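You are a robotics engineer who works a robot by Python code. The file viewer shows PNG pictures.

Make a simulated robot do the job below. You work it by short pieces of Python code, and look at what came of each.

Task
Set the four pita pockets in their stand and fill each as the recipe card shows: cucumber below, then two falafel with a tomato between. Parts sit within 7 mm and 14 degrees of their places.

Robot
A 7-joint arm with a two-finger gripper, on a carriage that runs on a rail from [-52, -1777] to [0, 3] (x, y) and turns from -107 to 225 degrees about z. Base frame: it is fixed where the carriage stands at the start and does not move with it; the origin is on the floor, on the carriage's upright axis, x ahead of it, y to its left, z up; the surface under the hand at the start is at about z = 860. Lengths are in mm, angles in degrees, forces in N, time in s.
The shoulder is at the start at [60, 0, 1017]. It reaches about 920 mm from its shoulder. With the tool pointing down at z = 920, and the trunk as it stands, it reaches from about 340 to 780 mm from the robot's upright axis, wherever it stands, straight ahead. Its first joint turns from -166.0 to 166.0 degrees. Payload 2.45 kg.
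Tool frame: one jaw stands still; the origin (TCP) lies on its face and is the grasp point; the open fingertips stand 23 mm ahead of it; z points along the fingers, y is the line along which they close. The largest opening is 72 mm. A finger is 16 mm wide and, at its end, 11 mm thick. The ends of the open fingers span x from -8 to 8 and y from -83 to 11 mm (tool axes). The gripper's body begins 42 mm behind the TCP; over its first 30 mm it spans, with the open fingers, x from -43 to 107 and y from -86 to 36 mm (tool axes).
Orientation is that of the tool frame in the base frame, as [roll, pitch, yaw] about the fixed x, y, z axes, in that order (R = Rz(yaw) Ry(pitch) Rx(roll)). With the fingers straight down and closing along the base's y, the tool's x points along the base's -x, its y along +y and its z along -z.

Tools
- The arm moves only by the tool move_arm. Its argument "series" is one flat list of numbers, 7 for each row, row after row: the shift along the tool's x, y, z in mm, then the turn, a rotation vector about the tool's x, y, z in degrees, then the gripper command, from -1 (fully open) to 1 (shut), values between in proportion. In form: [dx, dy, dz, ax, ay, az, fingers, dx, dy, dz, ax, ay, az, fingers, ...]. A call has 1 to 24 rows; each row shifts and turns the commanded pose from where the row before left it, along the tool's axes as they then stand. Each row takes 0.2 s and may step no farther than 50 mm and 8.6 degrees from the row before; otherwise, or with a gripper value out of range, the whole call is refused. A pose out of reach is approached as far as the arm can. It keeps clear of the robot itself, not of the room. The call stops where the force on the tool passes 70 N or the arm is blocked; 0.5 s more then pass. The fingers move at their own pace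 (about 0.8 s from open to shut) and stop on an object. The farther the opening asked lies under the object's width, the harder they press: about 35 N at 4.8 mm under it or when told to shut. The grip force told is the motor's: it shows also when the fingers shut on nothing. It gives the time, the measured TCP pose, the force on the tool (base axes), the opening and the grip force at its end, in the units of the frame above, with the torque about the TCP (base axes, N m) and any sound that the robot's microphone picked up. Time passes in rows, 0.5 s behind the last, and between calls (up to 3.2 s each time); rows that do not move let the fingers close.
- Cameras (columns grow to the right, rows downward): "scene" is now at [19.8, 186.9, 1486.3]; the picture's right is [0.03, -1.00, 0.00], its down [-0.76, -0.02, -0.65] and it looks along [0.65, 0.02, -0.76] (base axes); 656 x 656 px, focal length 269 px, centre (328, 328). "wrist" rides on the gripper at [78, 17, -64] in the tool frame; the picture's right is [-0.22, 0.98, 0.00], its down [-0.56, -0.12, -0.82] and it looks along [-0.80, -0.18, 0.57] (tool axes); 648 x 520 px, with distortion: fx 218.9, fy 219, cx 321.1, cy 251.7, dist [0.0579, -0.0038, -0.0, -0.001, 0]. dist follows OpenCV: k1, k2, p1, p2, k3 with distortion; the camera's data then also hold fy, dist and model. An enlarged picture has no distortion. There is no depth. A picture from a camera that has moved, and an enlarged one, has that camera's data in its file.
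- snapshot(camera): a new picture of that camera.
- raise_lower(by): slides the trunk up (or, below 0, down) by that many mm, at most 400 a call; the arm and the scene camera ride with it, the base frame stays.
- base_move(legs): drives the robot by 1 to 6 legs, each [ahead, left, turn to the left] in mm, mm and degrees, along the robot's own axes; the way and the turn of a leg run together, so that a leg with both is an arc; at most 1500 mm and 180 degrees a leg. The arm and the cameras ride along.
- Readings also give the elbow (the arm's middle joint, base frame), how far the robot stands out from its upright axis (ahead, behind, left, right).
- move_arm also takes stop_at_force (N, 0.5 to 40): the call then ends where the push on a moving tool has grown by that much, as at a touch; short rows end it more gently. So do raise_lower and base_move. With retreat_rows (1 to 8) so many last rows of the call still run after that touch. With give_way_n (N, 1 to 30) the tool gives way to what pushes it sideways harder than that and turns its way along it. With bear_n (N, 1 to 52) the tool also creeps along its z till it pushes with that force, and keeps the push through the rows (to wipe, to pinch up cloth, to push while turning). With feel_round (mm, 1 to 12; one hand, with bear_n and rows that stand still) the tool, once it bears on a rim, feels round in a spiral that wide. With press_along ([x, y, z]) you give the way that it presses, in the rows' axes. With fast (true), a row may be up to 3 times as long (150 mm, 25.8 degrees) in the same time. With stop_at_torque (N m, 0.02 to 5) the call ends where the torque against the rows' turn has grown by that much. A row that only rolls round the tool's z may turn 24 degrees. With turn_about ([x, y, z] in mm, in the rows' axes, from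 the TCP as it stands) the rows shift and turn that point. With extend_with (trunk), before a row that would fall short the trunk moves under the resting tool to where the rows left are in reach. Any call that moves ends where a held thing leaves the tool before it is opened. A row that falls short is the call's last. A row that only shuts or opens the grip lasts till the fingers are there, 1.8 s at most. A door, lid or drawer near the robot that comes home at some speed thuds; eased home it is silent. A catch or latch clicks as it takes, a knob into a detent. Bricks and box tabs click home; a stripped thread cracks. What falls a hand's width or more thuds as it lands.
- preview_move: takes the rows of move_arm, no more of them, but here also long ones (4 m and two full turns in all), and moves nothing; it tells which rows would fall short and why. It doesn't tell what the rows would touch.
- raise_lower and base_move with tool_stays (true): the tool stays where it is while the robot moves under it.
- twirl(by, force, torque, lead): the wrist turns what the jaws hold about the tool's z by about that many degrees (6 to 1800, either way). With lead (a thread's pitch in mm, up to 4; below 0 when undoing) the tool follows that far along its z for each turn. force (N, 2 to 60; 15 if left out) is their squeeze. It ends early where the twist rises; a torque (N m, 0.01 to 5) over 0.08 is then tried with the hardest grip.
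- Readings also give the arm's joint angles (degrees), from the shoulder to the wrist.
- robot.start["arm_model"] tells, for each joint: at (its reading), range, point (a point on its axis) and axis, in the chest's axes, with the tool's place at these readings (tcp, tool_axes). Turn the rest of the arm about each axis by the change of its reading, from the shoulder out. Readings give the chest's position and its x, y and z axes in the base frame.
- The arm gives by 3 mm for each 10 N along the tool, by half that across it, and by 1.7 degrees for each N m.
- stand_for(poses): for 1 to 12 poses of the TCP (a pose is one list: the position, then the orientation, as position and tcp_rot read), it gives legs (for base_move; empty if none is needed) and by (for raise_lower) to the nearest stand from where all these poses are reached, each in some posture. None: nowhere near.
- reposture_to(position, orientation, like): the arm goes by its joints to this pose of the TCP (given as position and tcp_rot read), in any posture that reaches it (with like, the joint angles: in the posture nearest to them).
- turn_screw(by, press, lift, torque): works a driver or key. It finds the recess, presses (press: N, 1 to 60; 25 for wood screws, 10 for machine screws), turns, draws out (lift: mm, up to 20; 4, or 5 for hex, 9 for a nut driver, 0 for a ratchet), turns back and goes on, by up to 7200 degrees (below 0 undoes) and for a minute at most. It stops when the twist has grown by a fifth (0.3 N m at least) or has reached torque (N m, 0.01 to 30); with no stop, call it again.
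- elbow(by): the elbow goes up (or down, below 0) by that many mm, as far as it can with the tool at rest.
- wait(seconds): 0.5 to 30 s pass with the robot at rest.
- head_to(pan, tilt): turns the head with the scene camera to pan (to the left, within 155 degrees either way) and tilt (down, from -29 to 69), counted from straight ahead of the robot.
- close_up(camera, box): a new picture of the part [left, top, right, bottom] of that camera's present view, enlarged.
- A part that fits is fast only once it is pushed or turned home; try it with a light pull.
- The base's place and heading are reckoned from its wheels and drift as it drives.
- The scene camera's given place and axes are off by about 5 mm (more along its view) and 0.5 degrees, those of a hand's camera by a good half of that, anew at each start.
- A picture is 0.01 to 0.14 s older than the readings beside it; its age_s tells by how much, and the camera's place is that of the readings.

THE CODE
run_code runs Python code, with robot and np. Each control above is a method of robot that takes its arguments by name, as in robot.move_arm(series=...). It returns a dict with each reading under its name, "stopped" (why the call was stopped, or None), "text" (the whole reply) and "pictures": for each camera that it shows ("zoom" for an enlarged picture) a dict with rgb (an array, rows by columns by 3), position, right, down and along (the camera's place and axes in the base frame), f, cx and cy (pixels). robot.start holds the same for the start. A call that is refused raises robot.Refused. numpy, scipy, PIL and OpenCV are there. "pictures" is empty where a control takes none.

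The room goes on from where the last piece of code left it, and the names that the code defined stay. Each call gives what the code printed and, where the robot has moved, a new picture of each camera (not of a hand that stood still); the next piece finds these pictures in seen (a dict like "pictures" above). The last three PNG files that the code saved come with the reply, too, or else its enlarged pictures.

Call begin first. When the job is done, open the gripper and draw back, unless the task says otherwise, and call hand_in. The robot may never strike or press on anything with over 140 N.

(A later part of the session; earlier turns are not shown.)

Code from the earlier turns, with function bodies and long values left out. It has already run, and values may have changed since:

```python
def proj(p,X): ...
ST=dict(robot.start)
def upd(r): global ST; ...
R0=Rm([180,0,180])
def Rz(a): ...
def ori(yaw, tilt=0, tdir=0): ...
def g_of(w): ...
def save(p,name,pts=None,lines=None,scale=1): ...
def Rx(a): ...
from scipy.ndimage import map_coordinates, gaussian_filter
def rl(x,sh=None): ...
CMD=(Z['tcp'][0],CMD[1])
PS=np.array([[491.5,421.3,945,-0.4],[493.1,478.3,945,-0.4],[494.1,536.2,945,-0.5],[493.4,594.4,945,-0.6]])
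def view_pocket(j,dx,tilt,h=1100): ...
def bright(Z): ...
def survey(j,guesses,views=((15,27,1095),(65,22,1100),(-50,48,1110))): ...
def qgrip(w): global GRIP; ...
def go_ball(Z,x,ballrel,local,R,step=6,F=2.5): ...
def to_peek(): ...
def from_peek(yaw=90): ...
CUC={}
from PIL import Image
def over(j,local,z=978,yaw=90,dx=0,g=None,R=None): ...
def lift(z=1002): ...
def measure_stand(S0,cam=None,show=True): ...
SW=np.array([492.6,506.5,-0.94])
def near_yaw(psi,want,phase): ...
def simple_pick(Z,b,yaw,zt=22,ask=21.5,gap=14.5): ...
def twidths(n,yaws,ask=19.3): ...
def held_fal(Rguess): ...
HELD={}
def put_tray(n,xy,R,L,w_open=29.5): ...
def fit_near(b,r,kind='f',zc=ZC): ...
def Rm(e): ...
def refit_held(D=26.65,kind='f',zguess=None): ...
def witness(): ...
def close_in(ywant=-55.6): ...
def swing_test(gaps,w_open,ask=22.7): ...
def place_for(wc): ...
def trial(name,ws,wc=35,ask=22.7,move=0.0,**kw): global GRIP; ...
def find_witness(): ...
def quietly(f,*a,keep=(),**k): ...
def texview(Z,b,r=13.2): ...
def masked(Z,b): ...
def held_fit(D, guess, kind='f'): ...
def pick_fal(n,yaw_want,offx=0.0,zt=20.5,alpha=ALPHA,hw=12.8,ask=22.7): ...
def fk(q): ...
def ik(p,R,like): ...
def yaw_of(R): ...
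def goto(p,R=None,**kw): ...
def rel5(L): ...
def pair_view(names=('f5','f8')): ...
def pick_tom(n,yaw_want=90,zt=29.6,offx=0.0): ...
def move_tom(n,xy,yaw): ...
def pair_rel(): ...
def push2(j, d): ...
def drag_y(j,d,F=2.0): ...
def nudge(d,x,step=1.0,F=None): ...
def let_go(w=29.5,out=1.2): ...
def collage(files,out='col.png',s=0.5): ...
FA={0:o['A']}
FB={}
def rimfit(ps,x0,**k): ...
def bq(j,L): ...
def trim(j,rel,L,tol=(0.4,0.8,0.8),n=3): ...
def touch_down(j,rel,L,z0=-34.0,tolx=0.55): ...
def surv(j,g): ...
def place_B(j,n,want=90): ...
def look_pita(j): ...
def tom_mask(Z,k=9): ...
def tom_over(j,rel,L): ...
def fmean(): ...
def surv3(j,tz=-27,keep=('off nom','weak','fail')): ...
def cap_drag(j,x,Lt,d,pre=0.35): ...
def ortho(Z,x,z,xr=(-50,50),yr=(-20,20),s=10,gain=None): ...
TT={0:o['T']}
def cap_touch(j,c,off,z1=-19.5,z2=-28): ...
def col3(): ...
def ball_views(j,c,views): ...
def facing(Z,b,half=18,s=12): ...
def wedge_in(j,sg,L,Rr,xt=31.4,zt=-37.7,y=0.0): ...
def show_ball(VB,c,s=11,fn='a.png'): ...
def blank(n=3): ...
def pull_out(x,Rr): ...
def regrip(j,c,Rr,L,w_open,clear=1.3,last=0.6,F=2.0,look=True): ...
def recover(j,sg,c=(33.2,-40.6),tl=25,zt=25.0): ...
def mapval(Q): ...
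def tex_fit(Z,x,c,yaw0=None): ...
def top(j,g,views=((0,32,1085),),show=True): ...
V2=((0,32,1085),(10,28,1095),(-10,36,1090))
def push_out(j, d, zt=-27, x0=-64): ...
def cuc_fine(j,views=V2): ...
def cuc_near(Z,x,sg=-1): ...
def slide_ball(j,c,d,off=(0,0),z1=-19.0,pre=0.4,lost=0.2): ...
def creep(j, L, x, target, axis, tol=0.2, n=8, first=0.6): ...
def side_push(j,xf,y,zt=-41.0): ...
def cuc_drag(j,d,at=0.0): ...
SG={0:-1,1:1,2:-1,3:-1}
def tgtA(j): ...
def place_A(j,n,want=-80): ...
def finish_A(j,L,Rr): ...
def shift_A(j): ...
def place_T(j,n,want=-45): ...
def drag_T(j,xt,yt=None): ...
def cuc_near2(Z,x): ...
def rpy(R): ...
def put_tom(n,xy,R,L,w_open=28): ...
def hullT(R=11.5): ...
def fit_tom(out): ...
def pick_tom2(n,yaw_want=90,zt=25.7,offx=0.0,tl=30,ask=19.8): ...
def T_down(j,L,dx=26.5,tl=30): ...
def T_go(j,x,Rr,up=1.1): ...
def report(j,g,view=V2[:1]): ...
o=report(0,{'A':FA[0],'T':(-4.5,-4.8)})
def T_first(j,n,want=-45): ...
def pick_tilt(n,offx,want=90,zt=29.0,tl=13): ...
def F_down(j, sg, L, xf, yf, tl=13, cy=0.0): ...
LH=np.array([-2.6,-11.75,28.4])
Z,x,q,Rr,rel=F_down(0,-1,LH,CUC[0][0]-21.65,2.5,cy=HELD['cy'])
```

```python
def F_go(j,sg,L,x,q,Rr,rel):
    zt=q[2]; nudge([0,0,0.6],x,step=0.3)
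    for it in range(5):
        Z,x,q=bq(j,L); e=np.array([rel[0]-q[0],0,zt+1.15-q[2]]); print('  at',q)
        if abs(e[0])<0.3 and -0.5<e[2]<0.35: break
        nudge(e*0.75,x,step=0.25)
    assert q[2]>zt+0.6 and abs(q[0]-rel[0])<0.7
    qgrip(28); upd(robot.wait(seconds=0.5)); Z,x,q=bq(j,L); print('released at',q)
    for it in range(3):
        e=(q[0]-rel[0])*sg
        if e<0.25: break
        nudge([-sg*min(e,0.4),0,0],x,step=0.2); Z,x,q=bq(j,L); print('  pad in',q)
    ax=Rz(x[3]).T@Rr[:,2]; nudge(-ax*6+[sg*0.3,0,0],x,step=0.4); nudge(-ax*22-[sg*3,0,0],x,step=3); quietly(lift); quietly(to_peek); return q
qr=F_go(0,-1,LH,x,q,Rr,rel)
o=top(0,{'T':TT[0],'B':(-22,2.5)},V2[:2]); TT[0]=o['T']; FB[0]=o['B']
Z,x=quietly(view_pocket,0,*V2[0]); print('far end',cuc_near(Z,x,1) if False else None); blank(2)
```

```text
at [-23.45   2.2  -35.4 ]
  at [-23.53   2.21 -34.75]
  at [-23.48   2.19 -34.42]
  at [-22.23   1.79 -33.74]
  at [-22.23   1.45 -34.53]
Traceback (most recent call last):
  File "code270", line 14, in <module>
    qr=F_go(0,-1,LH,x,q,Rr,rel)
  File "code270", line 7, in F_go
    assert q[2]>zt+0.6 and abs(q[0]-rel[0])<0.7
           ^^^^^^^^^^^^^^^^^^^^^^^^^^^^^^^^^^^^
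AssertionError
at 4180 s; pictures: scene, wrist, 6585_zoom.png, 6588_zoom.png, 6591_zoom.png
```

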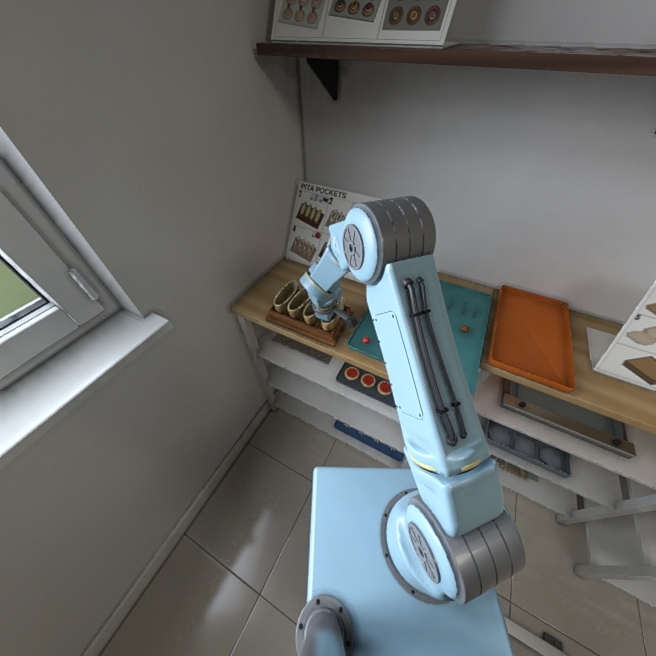

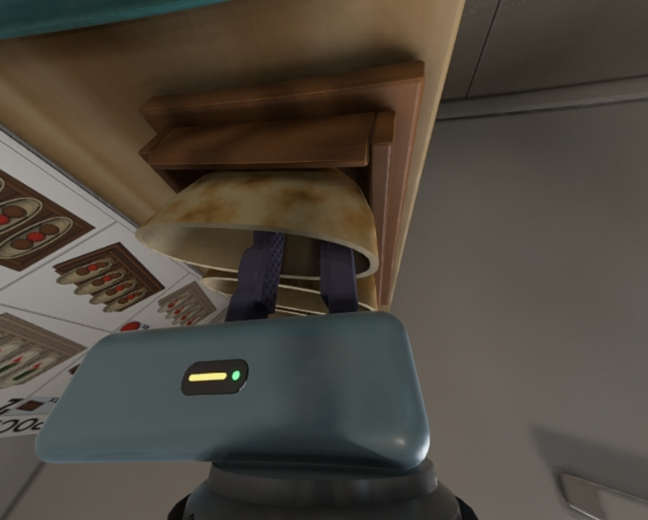

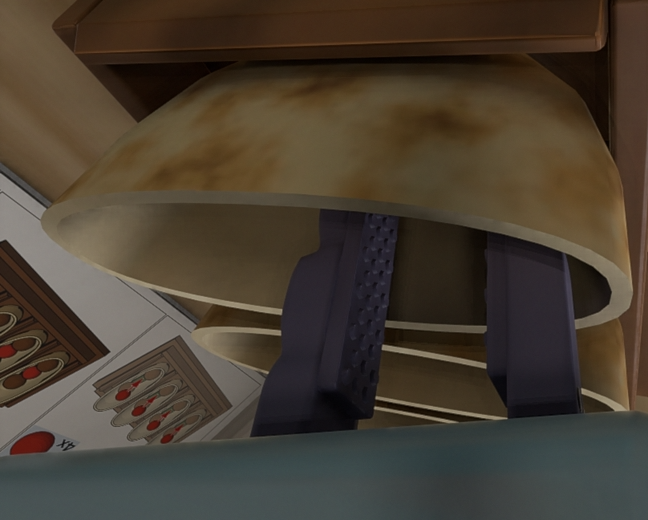

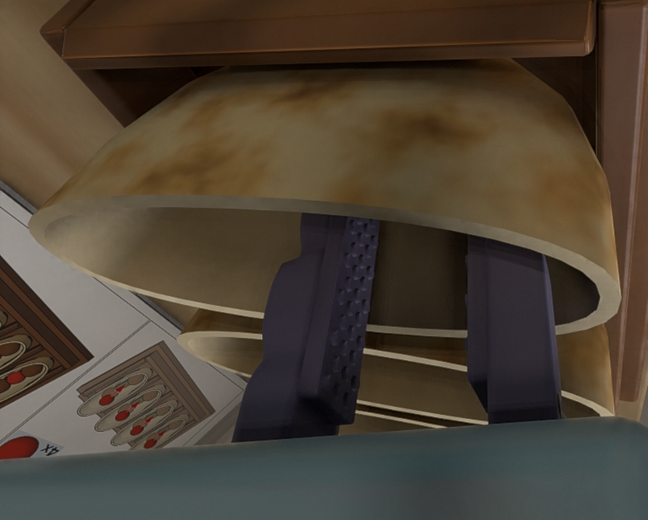

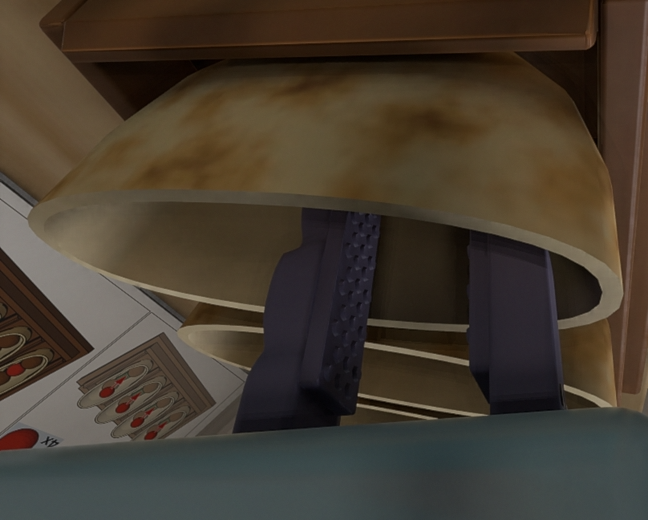

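```python
def hop(j,L,goal,tol=(0.3,0.7,0.35),away=(0,0,2.2),n=6):
    # small corrections are made by a hop away and back, as the arm ignores steps under about 1 mm
    away=np.array(away,float)
    for it in range(n+1):
        Z,x,q=bq(j,L); e=np.array(goal,float)-q; print('  at',q)
        if (np.abs(e)<tol).all() or it==n: break
        k=0.0 if it==0 and np.abs(e).max()<1.0 and False else 0.7
        nudge(away+e*k*[1,1,0],x,step=0.8); nudge(-away+e*k*[0,0,1],x,step=0.5)
    return Z,x,q
Z,x,q=hop(0,LH,[rel[0],rel[1],-34.25]); print(fmean()); blank()
```

```text
at [-23.48   1.88 -34.61]
  at [-23.1    1.31 -34.04]
  at [-22.41   2.38 -34.21]
  at [-23.4    1.88 -33.38]
  at [-21.86   2.21 -35.03]
  at [-23.42   1.51 -34.07]
  at [-23.25   1.76 -34.55]
[ 0.7  0.6 -0.8]
at 4193 s; pictures: scene, wrist, z0.png, z1.png, z2.png
```

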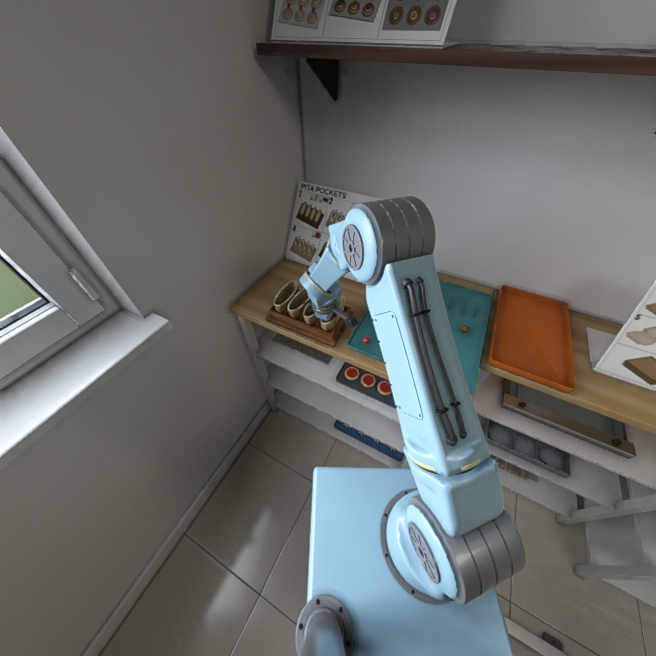

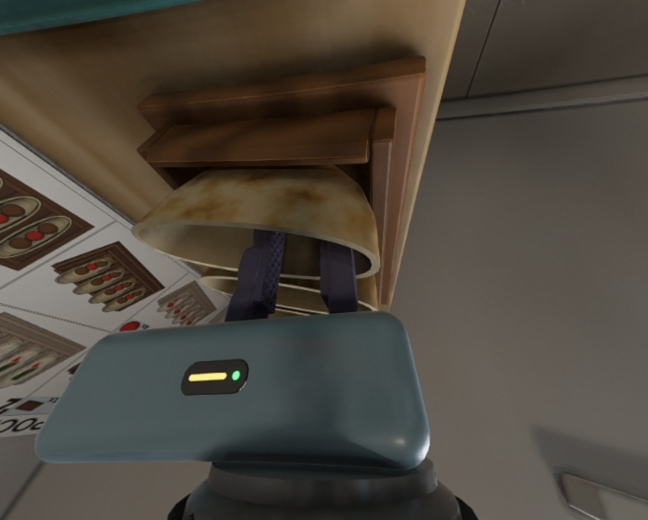

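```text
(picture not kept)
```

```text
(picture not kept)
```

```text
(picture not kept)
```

```python
def F_release(j,sg,L,x,Rr):
    qgrip(28); upd(robot.wait(seconds=0.5)); Z,x,q=bq(j,L); print('released at',q)
    ax=Rz(x[3]).T@Rr[:,2]; nudge(-ax*6,x,step=0.4); nudge(-ax*22-[sg*3,0,0],x,step=3); quietly(lift); quietly(to_peek); return q
qr=F_release(0,-1,LH,x,Rr)
o=top(0,{'T':TT[0],'B':(-22,2.2)},V2[:2]); TT[0]=o['T']; FB[0]=o['B']
def cuc_end(Z,x,sg):
    xs=sg*np.arange(17,28,0.05); ys=np.arange(-3,3,0.25); X_,Y_=np.meshgrid(xs,ys); P=x[:3]+np.stack([X_.ravel(),Y_.ravel(),np.full(X_.size,-50.4)],1)@Rz(x[3]).T; uv=proj(Z,P)
    a=Z['rgb'].astype(float); ch=[map_coordinates(a[...,k],[uv[:,1],uv[:,0]],order=1).reshape(X_.shape).mean(0) for k in range(2)]
    g=ch[0]/ch[1]; m=g<(np.median(g[np.abs(xs)<20])+np.median(g[np.abs(xs)>25]))/2; return xs[np.nonzero(m)[0][-1]]-sg*22.63
Z,x=quietly(view_pocket,0,*V2[0]); CUC[0][0]=cuc_end(Z,x,1); print('cucumber centre %.2f'%CUC[0][0],'B rel %.2f'%(FB[0][0]-CUC[0][0]),'T rel %.2f'%(TT[0][0]-CUC[0][0]),'normal %.2f'%((TT[0][0]-FB[0][0])*0.924+abs(TT[0][1]-FB[0][1])*0.383))
S,off=quietly(measure_stand,SW,cam=[SW[0]+12,SW[1]+5,1200]); print(off[0]); Image.open('top.png').save('b.png'); blank(2)
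```

```text
released at [-23.01   2.3  -34.43]
pocket 0 T x 0.15 y -5.69 yaw 0 q 0.15 (sd 0.02)  B x -22.75 y 2.35 yaw 1 q 0.73 (sd 0.01)
cucumber centre 0.12 B rel -22.87 T rel 0.03 normal 24.24
[-0.86 -0.04  0.16]
at 4208 s; pictures: scene, wrist, b.png, z0.png, z1.png
```

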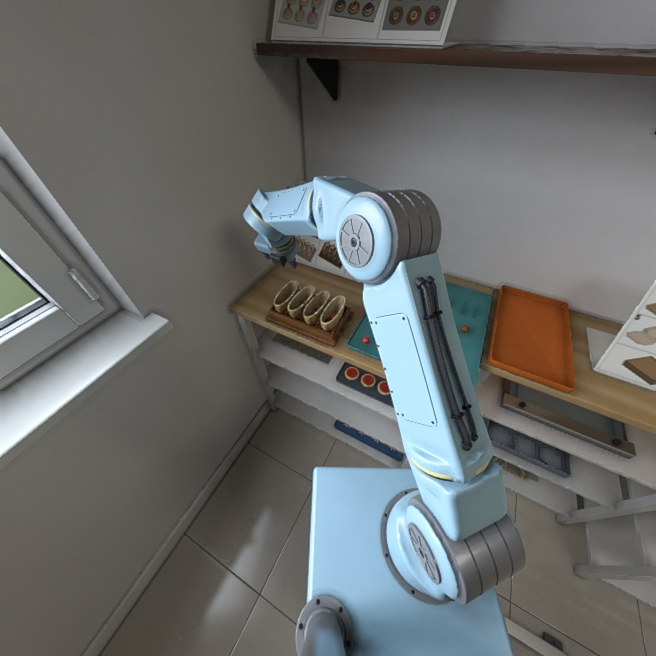

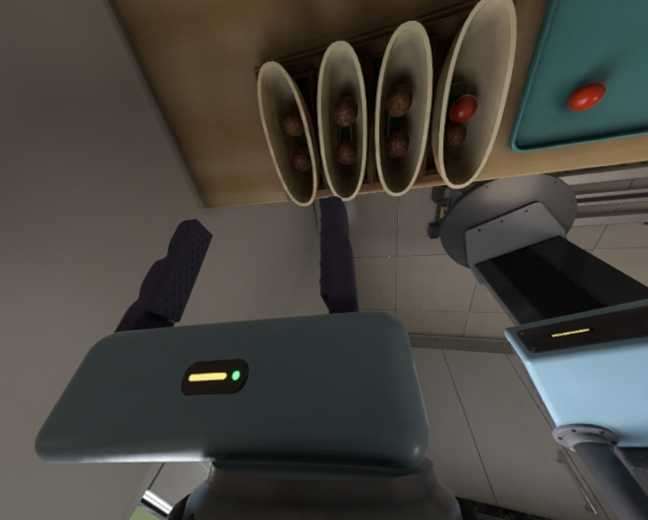

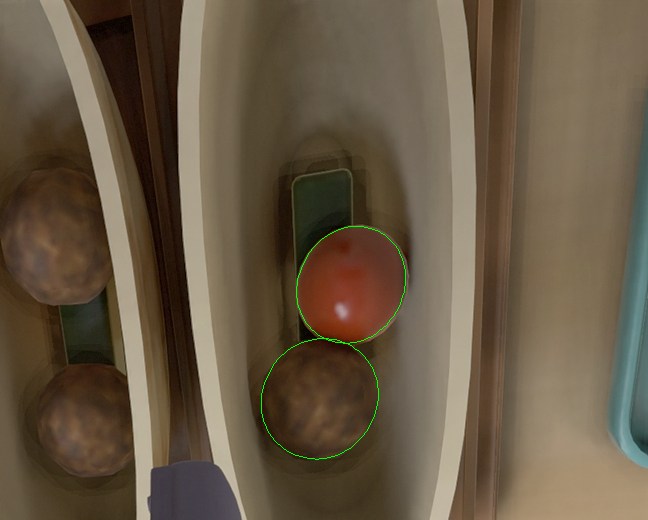

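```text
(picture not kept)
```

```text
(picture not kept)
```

```python
import inspect, time
def pad_down(j,sg,xb,yb,tl=13,zq=-36.0,w=28):
    # fixed pad comes down just outside a standing falafel (xb,yb: top-view coordinates)
    Rr=ori(-90*sg+PS[j,3])@Rx(tl); L=np.array([sg*yb*1.0,-11.95,28.7]); rel=np.array([xb+sg*0.6,yb+(0.95 if sg>0 else -0.4)])
    Z,x=quietly(over,j,L,R=Rr,dx=rel[0]+sg*1.5,z=985,g=g_of(w))
    r=quietly(go_ball,Z,x,[rel[0]+sg*1.5,rel[1],-12],L,Rr,step=6); assert not r['stopped']
    Z,x,q=quietly(trim,j,[rel[0]+sg*1.0,rel[1],-22],L,tol=(0.5,0.6,1.5),n=2); print('at',q)
    Z,x,q=quietly(trim,j,[rel[0]+sg*0.4,rel[1],-28.5],L,tol=(0.35,0.6,1.0),n=3); print('at',q)
    r=nudge([0,0,-32.5-q[2]],x,step=0.5,F=1.5); Z,x,q=bq(j,L); print('at',q,bool(r['stopped']),fmean())
    return Z,x,q,Rr,L,rel
print(Rz(90)@R0, HELD['L'])
quietly(from_peek,90)
Z,x,q,Rr,L,rel=pad_down(0,-1,-22.75,2.35); print(L,rel,x)
save(bright(Z),'a.png',lines=rl(x))
```

```text
[[-0. -1. -0.]
 [-1.  0.  0.]
 [ 0.  0. -1.]] [ -2.98 -11.95  28.71]
at [-23.81   2.62 -21.88]
at [-24.55   1.94 -28.46]
at [-23.38   2.36 -32.99] False [ 0.2  0.3 -0.5]
[ -2.35 -11.95  28.7 ] [-23.35   1.95] [490.88 422.93 945.14  -1.06   0.     0.  ]
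at 4223 s; pictures: scene, wrist, pita.png, a.png
```

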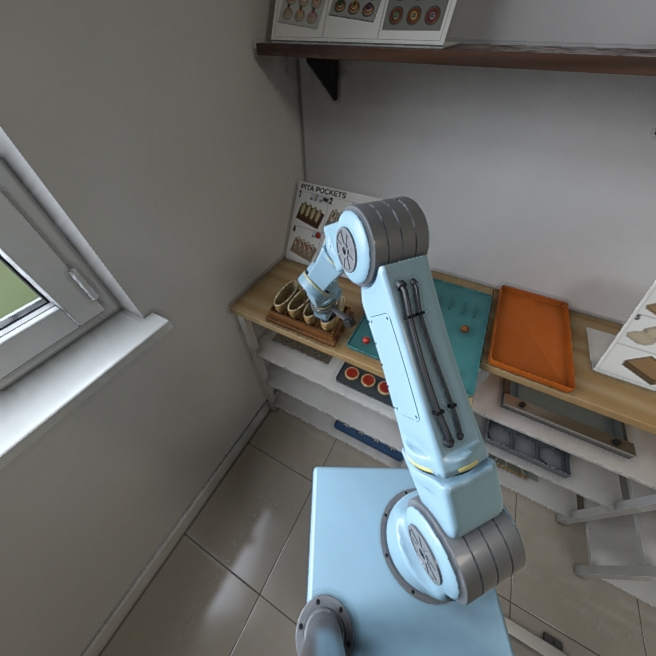

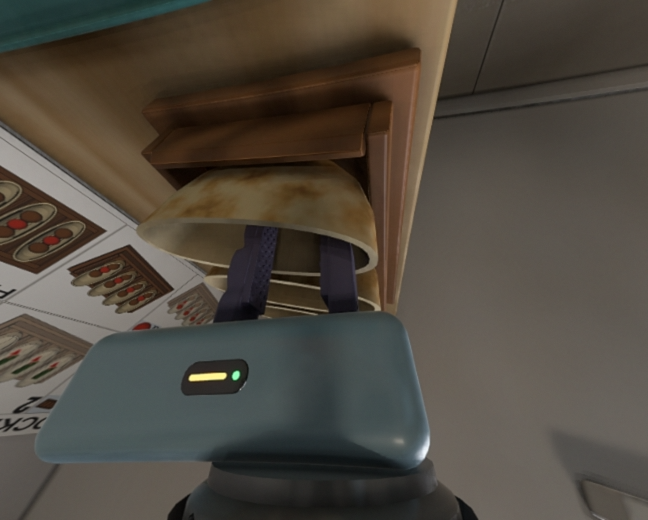

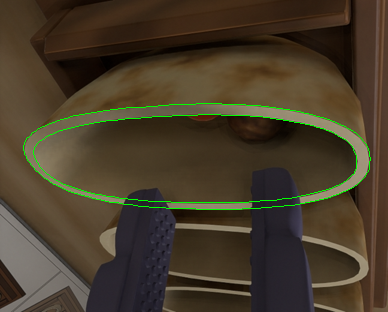

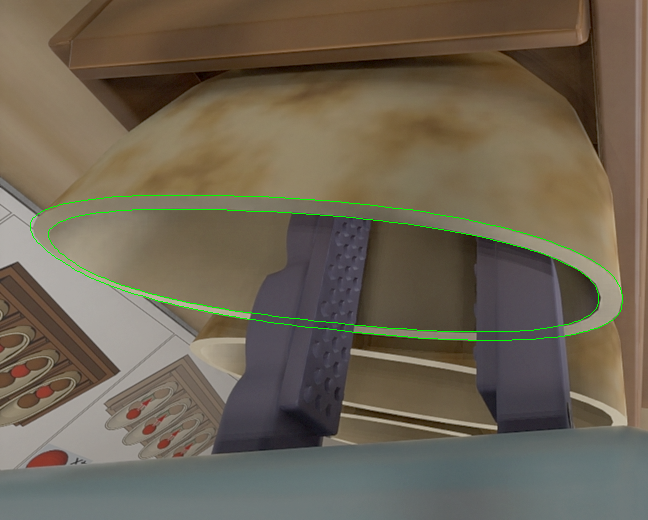

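```python
r=nudge([0,0,-36.0-q[2]],x,step=0.4,F=1.5); Z,x,q=bq(0,L); print('at',q,bool(r['stopped']),fmean())
for it in range(8):
    e=-22.3-q[0]
    if e<0.2: break
    nudge([min(max(e*0.5,0.25),0.5),0,0],x,step=0.25); Z,x,q=bq(0,L); print('  ',q,x[3].round(1))
ax=Rz(x[3]).T@Rr[:,2]; nudge(-ax*6,x,step=0.4); nudge(-ax*22+[3,0,0],x,step=3); quietly(lift); quietly(to_peek)
o=top(0,{'B':(-22,2.3),'T':(0.15,-5.7)},V2[:2]); print(o)
```

```text
at [-24.13   1.03 -35.98] False [-0.5  0.5  0.9]
   [-23.14   1.58 -35.77] -1.1
   [-23.26   1.48 -35.81] -1.1
   [-22.3    2.07 -35.54] -1.2
pocket 0 B x -21.53 y 2.73 yaw 0 q 0.73 (sd 0.02)  T x 0.39 y -5.55 yaw 0 q 0.18 (sd 0.08)
{'B': array([-21.53,   2.73,   0.42,   0.73]), 'T': array([ 0.39, -5.55,  0.  ,  0.18])}
at 4238 s; pictures: scene, wrist, top.png
```

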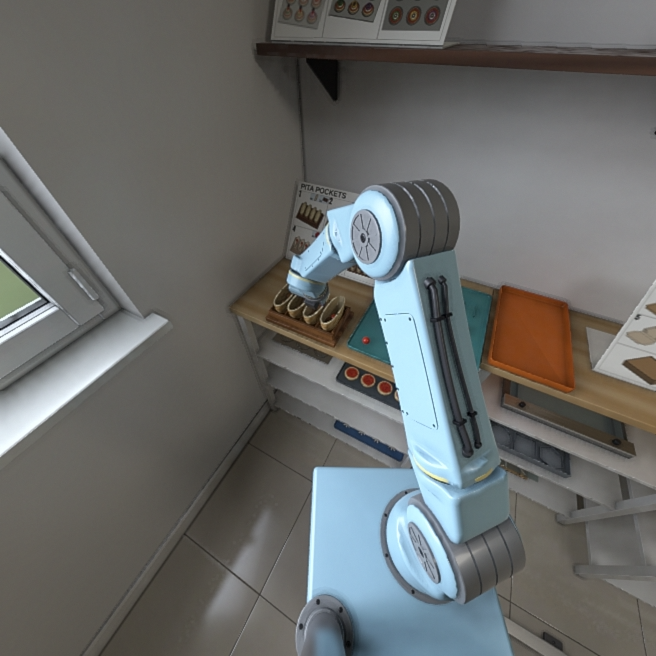

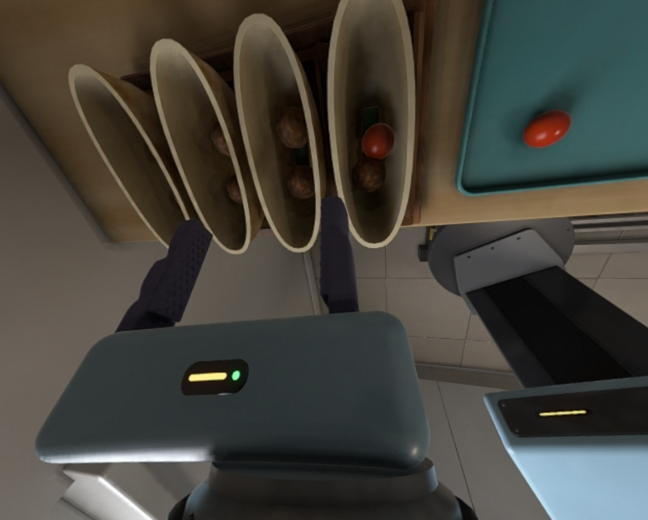

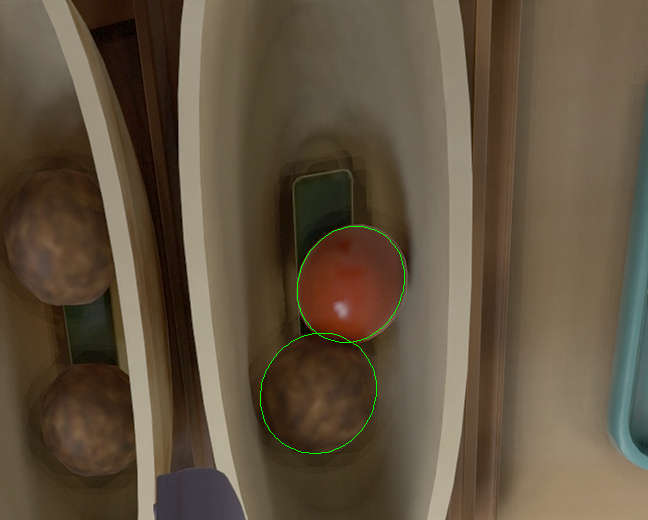

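```python
FB[0]=o['B']; TT[0]=o['T']
for v in V2[:2]:
    Z,x=quietly(view_pocket,0,*v); print('far end',cuc_end(Z,x,1),x[:4])
PS[0,:2]=x[:2]; PS[0,3]=x[3]
quietly(from_peek,0)
L=pick_tilt('f7',2.6,want=-80); print(L,HELD)
```

```text
far end 0.12000000000008271 [491.3  421.59 945.3   -1.  ]
far end 0.27000000000008484 [490.8  420.99 945.14  -1.1 ]
HELD f7 w 23.0 gf 15.3 L [  2.81 -11.87  28.37] z est [28.2 28.5] q 0.03 corr 0.72 lean x,y [0.1 0.2] corner off -0.2
after a jog [22.92 -3.24 -1.87] q 0.12 23.0 15.8
[  2.81 -11.87  28.37] {'n': 'f7', 'L': array([  2.81, -11.87,  28.37]), 'o': array([ 83.68,  18.31, -65.56]), 'd': array([-0.63, -0.24,  0.74]), 'w': 23.0, 'pole': array([ 0.03,  0.07, -1.  ]), 'cy': np.float64(-0.16497048926568425), 'alpha': -13, 'lean': array([0.06, 0.23])}
at 4264 s; pictures: scene, wrist, h.png
```

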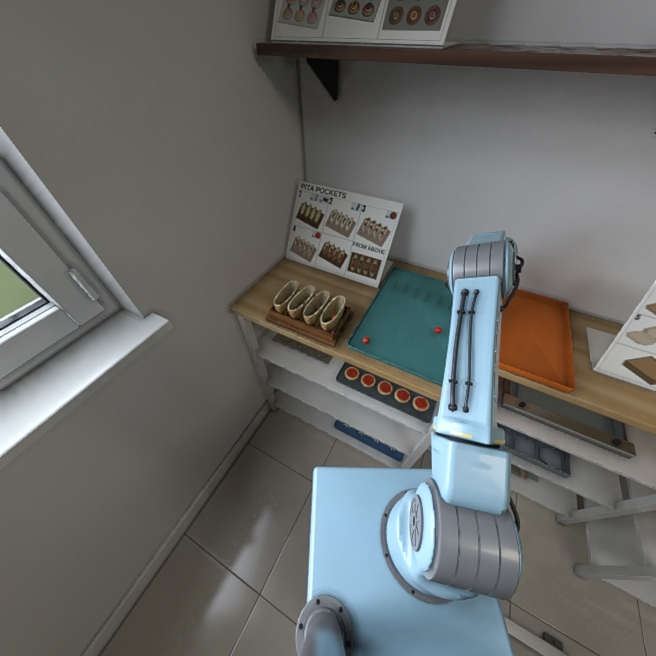

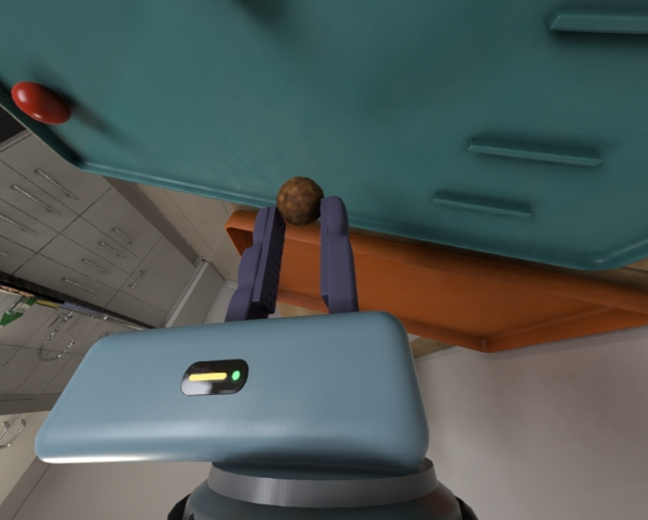

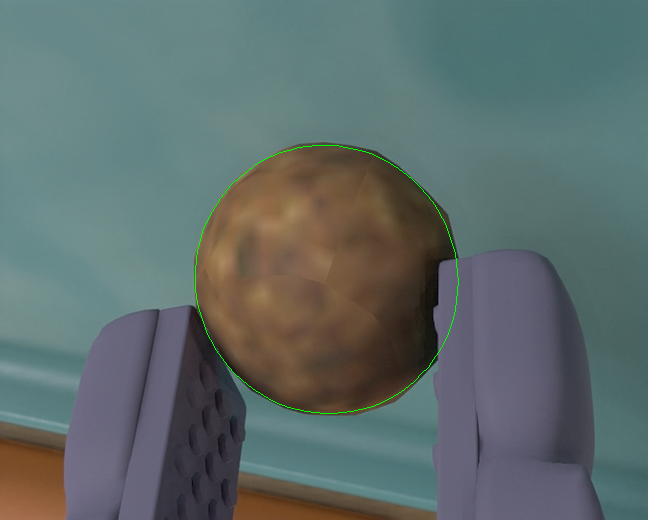

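```python
CUC[0][0]=0.2
Z,x,q,Rr,rel=F_down(0,1,L,21.7,2.6,cy=HELD['cy']); print(ST['width'],ST['grasp_force'],ST['joint angles'],x)
save(bright(Z),'a.png',lines=rl(x))
```

```text
at [ 24.25   3.83 -21.52]
at [ 22.5    3.69 -28.69]
at [ 22.81   3.7  -32.67]
touch True [ 22.5    3.56 -35.15] want [22.73  3.55] [-0.2  0.6  0.4]
23.0 15.8 [-27.8, 60.7, -31.9, 68.2, 11.8, 85.6, 82.4] [488.65 421.06 944.11  -1.13   0.     0.  ]
at 4283 s; pictures: scene, wrist, pita.png, a.png
```

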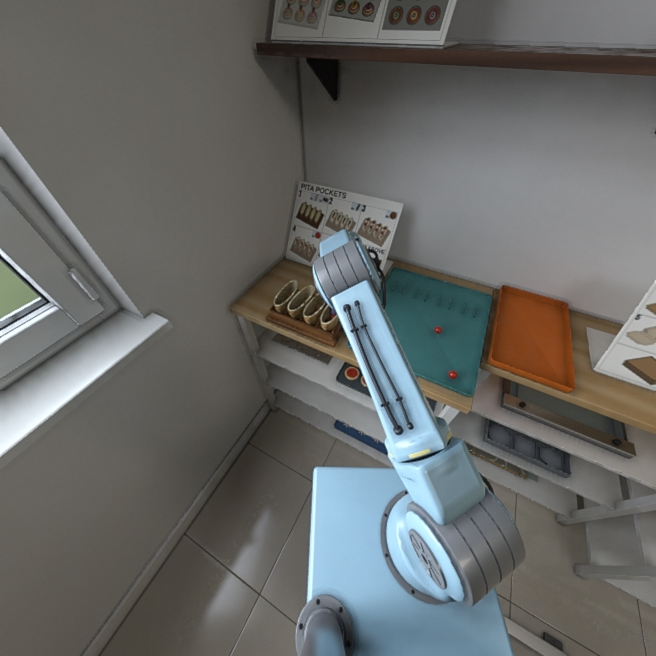

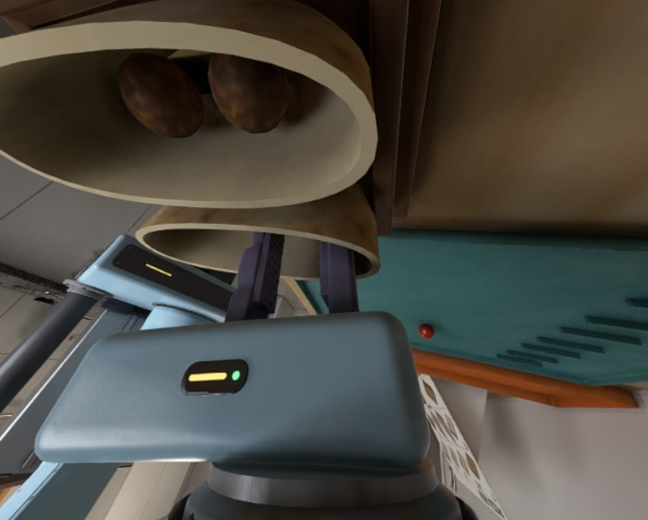

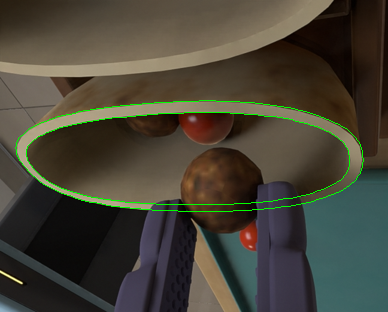

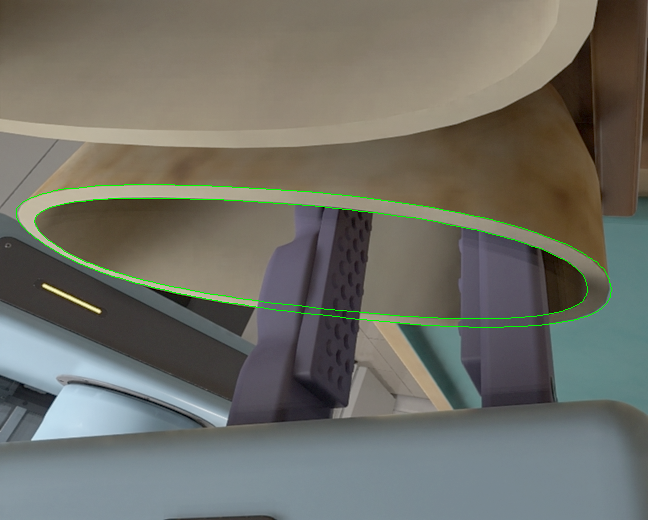

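```python
q=F_release(0,1,L,x,Rr)
o=top(0,{'A':(21.9,2.6),'B':(-21.5,2.7),'T':(0.3,-5.6)},V2[:2]); print(o)
```

```text
released at [ 22.49   3.56 -35.07]
pocket 0 A x 22.30 y 2.63 yaw 1 q 0.89 (sd 0.01)  B x -19.67 y 2.38 yaw 9 q 0.27 (sd 0.26)  T x -0.17 y -5.53 yaw 0 q 0.17 (sd 0.06)
{'A': array([22.3 ,  2.63,  0.97,  0.89]), 'B': array([-19.67,   2.38,   8.73,   0.27]), 'T': array([-0.17, -5.53,  0.  ,  0.17])}
at 4301 s; pictures: scene, wrist, top.png
```

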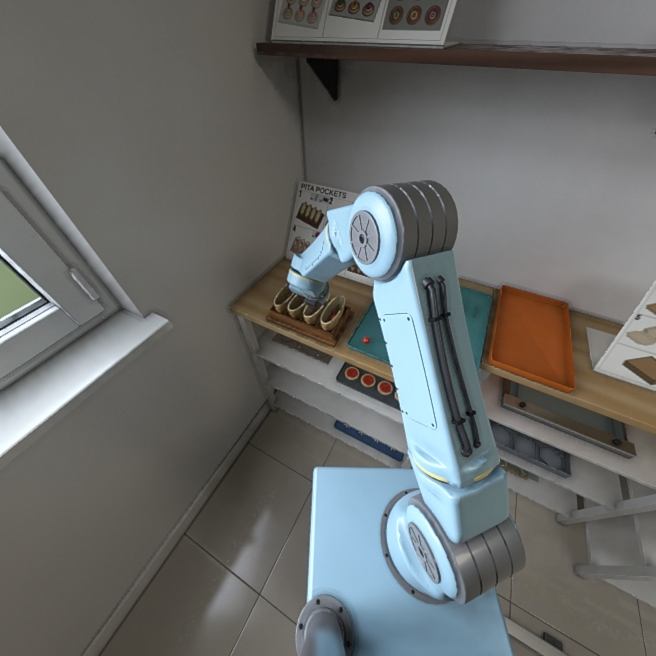

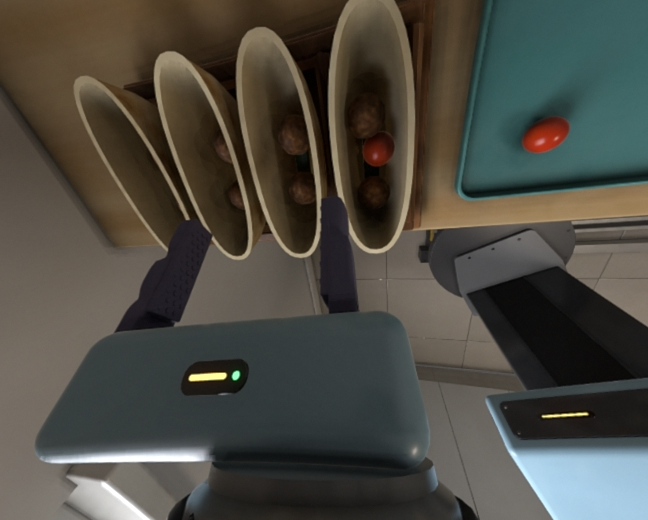

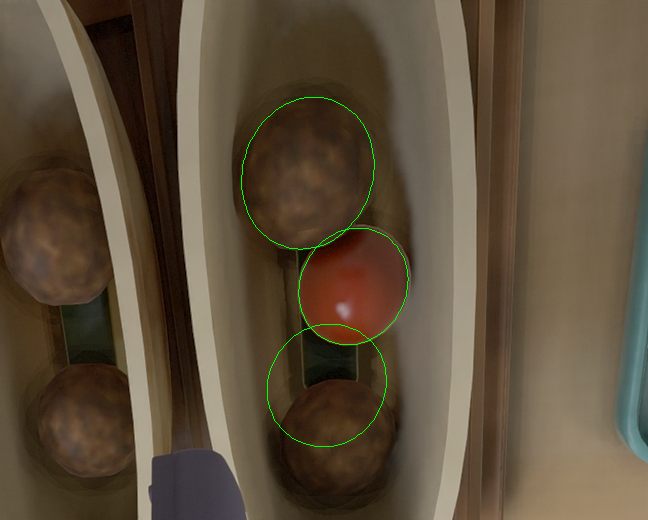

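```python
import os,glob
FA[0]=o['A']; TT[0]=o['T']
fs=sorted(glob.glob('*.png'),key=os.path.getmtime); print(os.getcwd(),[(f,Image.open(f).size) for f in fs])
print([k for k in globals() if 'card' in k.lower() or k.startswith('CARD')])
```

```text
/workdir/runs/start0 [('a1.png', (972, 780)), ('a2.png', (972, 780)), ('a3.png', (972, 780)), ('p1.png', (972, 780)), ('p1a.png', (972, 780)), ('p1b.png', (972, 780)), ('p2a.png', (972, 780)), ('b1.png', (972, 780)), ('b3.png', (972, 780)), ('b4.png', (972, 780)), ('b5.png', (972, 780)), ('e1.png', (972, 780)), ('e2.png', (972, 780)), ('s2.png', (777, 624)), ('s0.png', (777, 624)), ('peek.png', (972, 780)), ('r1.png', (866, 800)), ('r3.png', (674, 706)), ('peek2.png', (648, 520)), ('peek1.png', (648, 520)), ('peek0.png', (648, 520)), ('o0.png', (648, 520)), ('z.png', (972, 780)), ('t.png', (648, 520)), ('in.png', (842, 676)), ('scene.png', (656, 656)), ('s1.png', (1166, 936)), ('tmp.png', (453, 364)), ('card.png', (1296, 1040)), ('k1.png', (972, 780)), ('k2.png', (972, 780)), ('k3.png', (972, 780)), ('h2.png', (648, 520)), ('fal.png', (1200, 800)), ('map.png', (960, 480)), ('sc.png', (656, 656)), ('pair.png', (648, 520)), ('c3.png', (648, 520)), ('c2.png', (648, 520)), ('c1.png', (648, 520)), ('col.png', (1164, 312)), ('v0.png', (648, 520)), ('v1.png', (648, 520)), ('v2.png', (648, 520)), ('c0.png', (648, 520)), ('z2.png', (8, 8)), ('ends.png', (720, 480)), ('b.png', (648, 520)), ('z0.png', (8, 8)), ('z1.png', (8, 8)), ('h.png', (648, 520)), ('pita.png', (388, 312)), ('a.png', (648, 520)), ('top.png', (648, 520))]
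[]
at 4301 s; pictures: none, as the robot has not moved
```

View /workdir/runs/start0/card.png

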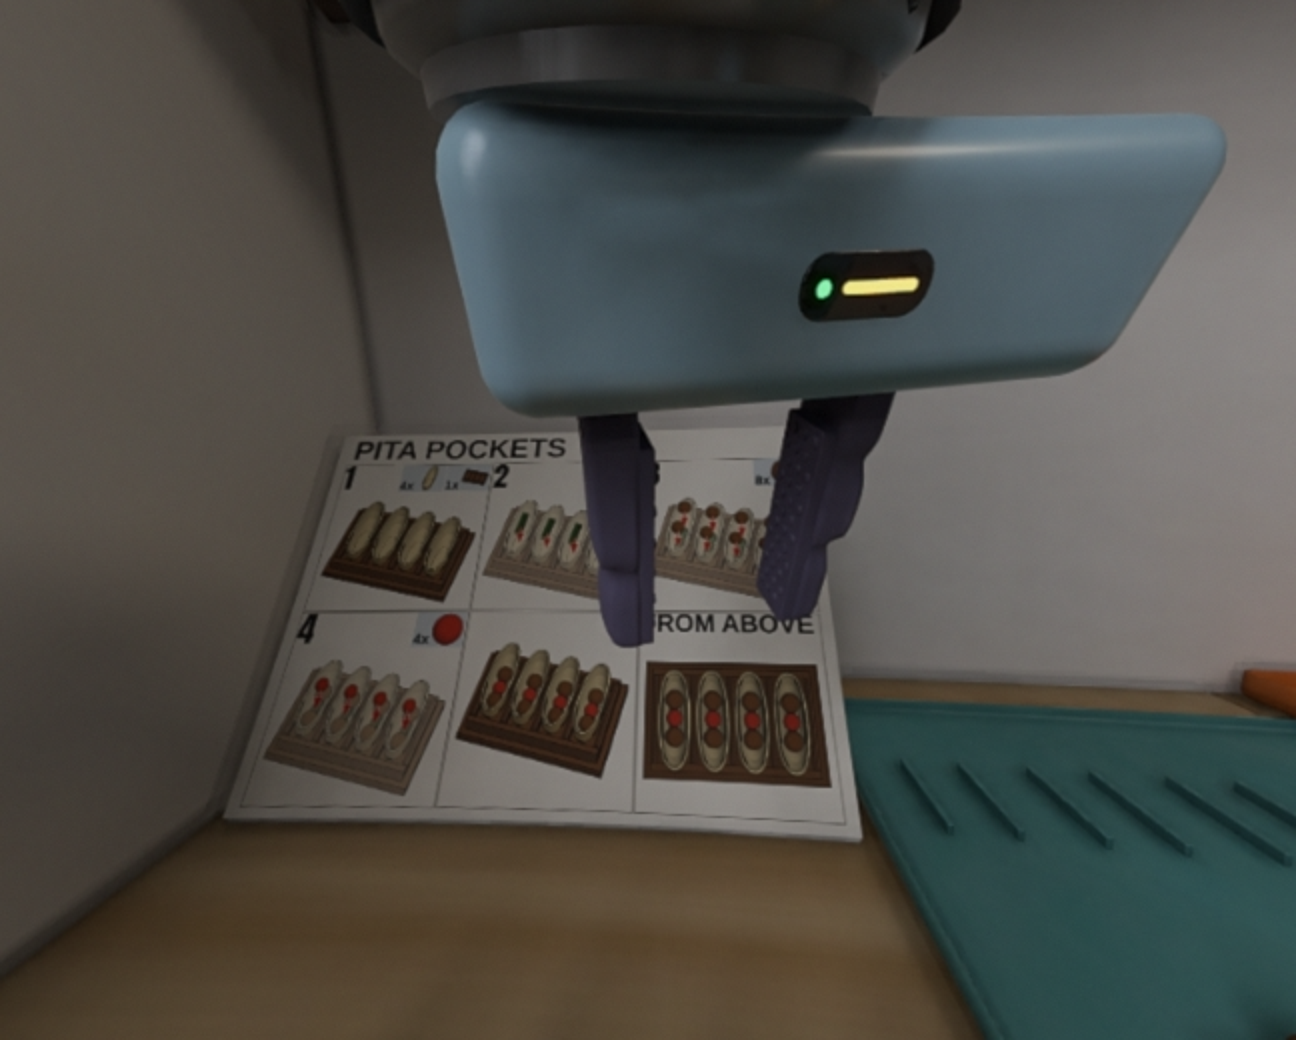

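View /workdir/runs/start0/k1.png

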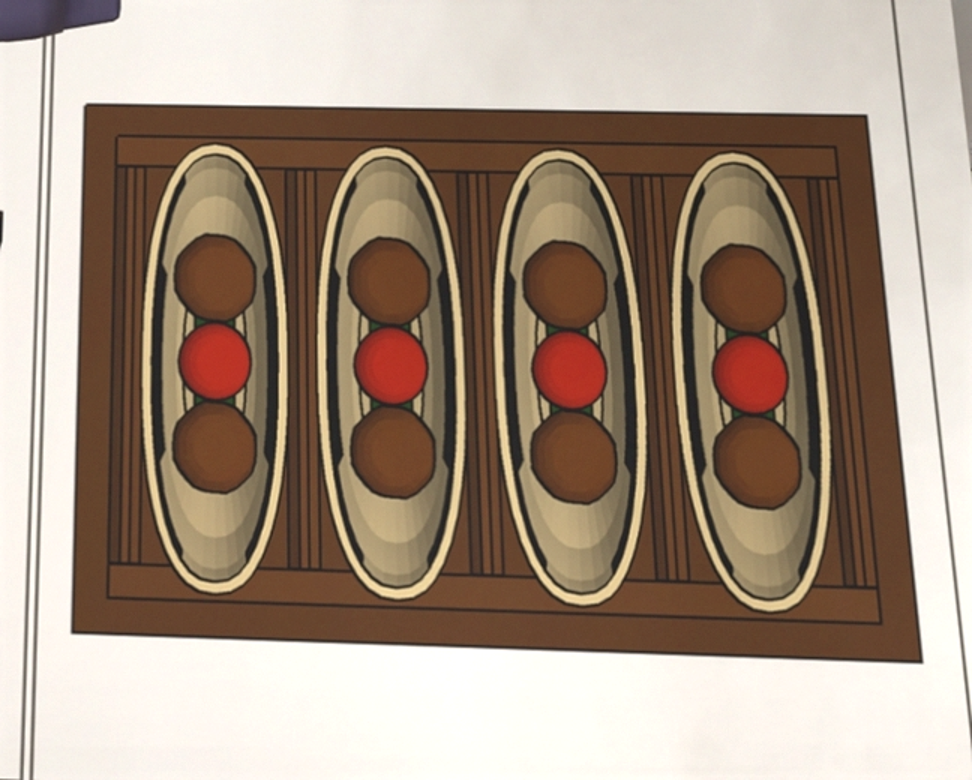

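View /workdir/runs/start0/c1.png

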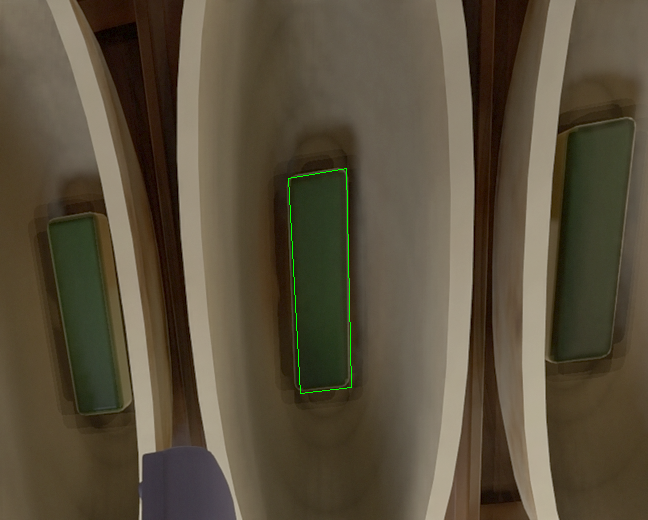

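```python
out=survey(0,{'B':((-33.3,0,-39.6),13.2,'f'),'A':((22.3,2.6,-35.1),13.2,'f')})
```

```text
rim [489.97 421.73 944.16  -0.85   0.     0.  ] n 274 mad 0.08 
   cucumber (array([-20.07,   7.69]), array([-5.02,  5.38]))
rim [489.05 421.46 945.06  -0.84   0.     0.  ] n 261 mad 0.1 
   cucumber (array([-20.34, -12.54]), array([-5.  ,  4.84]))
rim [489.64 421.06 944.43  -0.87   0.     0.  ] n 308 mad 0.11 
   cucumber (array([-17.13, -14.27]), array([-2.19,  3.41]))
B [-32.79  -0.08 -41.36] [0.0, 0.2, 0.2] off nominal 9.0
A [ 21.88   3.73 -38.78] [0.3, 0.2, 0.1] off nominal 6.9
at 4304 s; pictures: scene, wrist, v0.png, v1.png, v2.png
```

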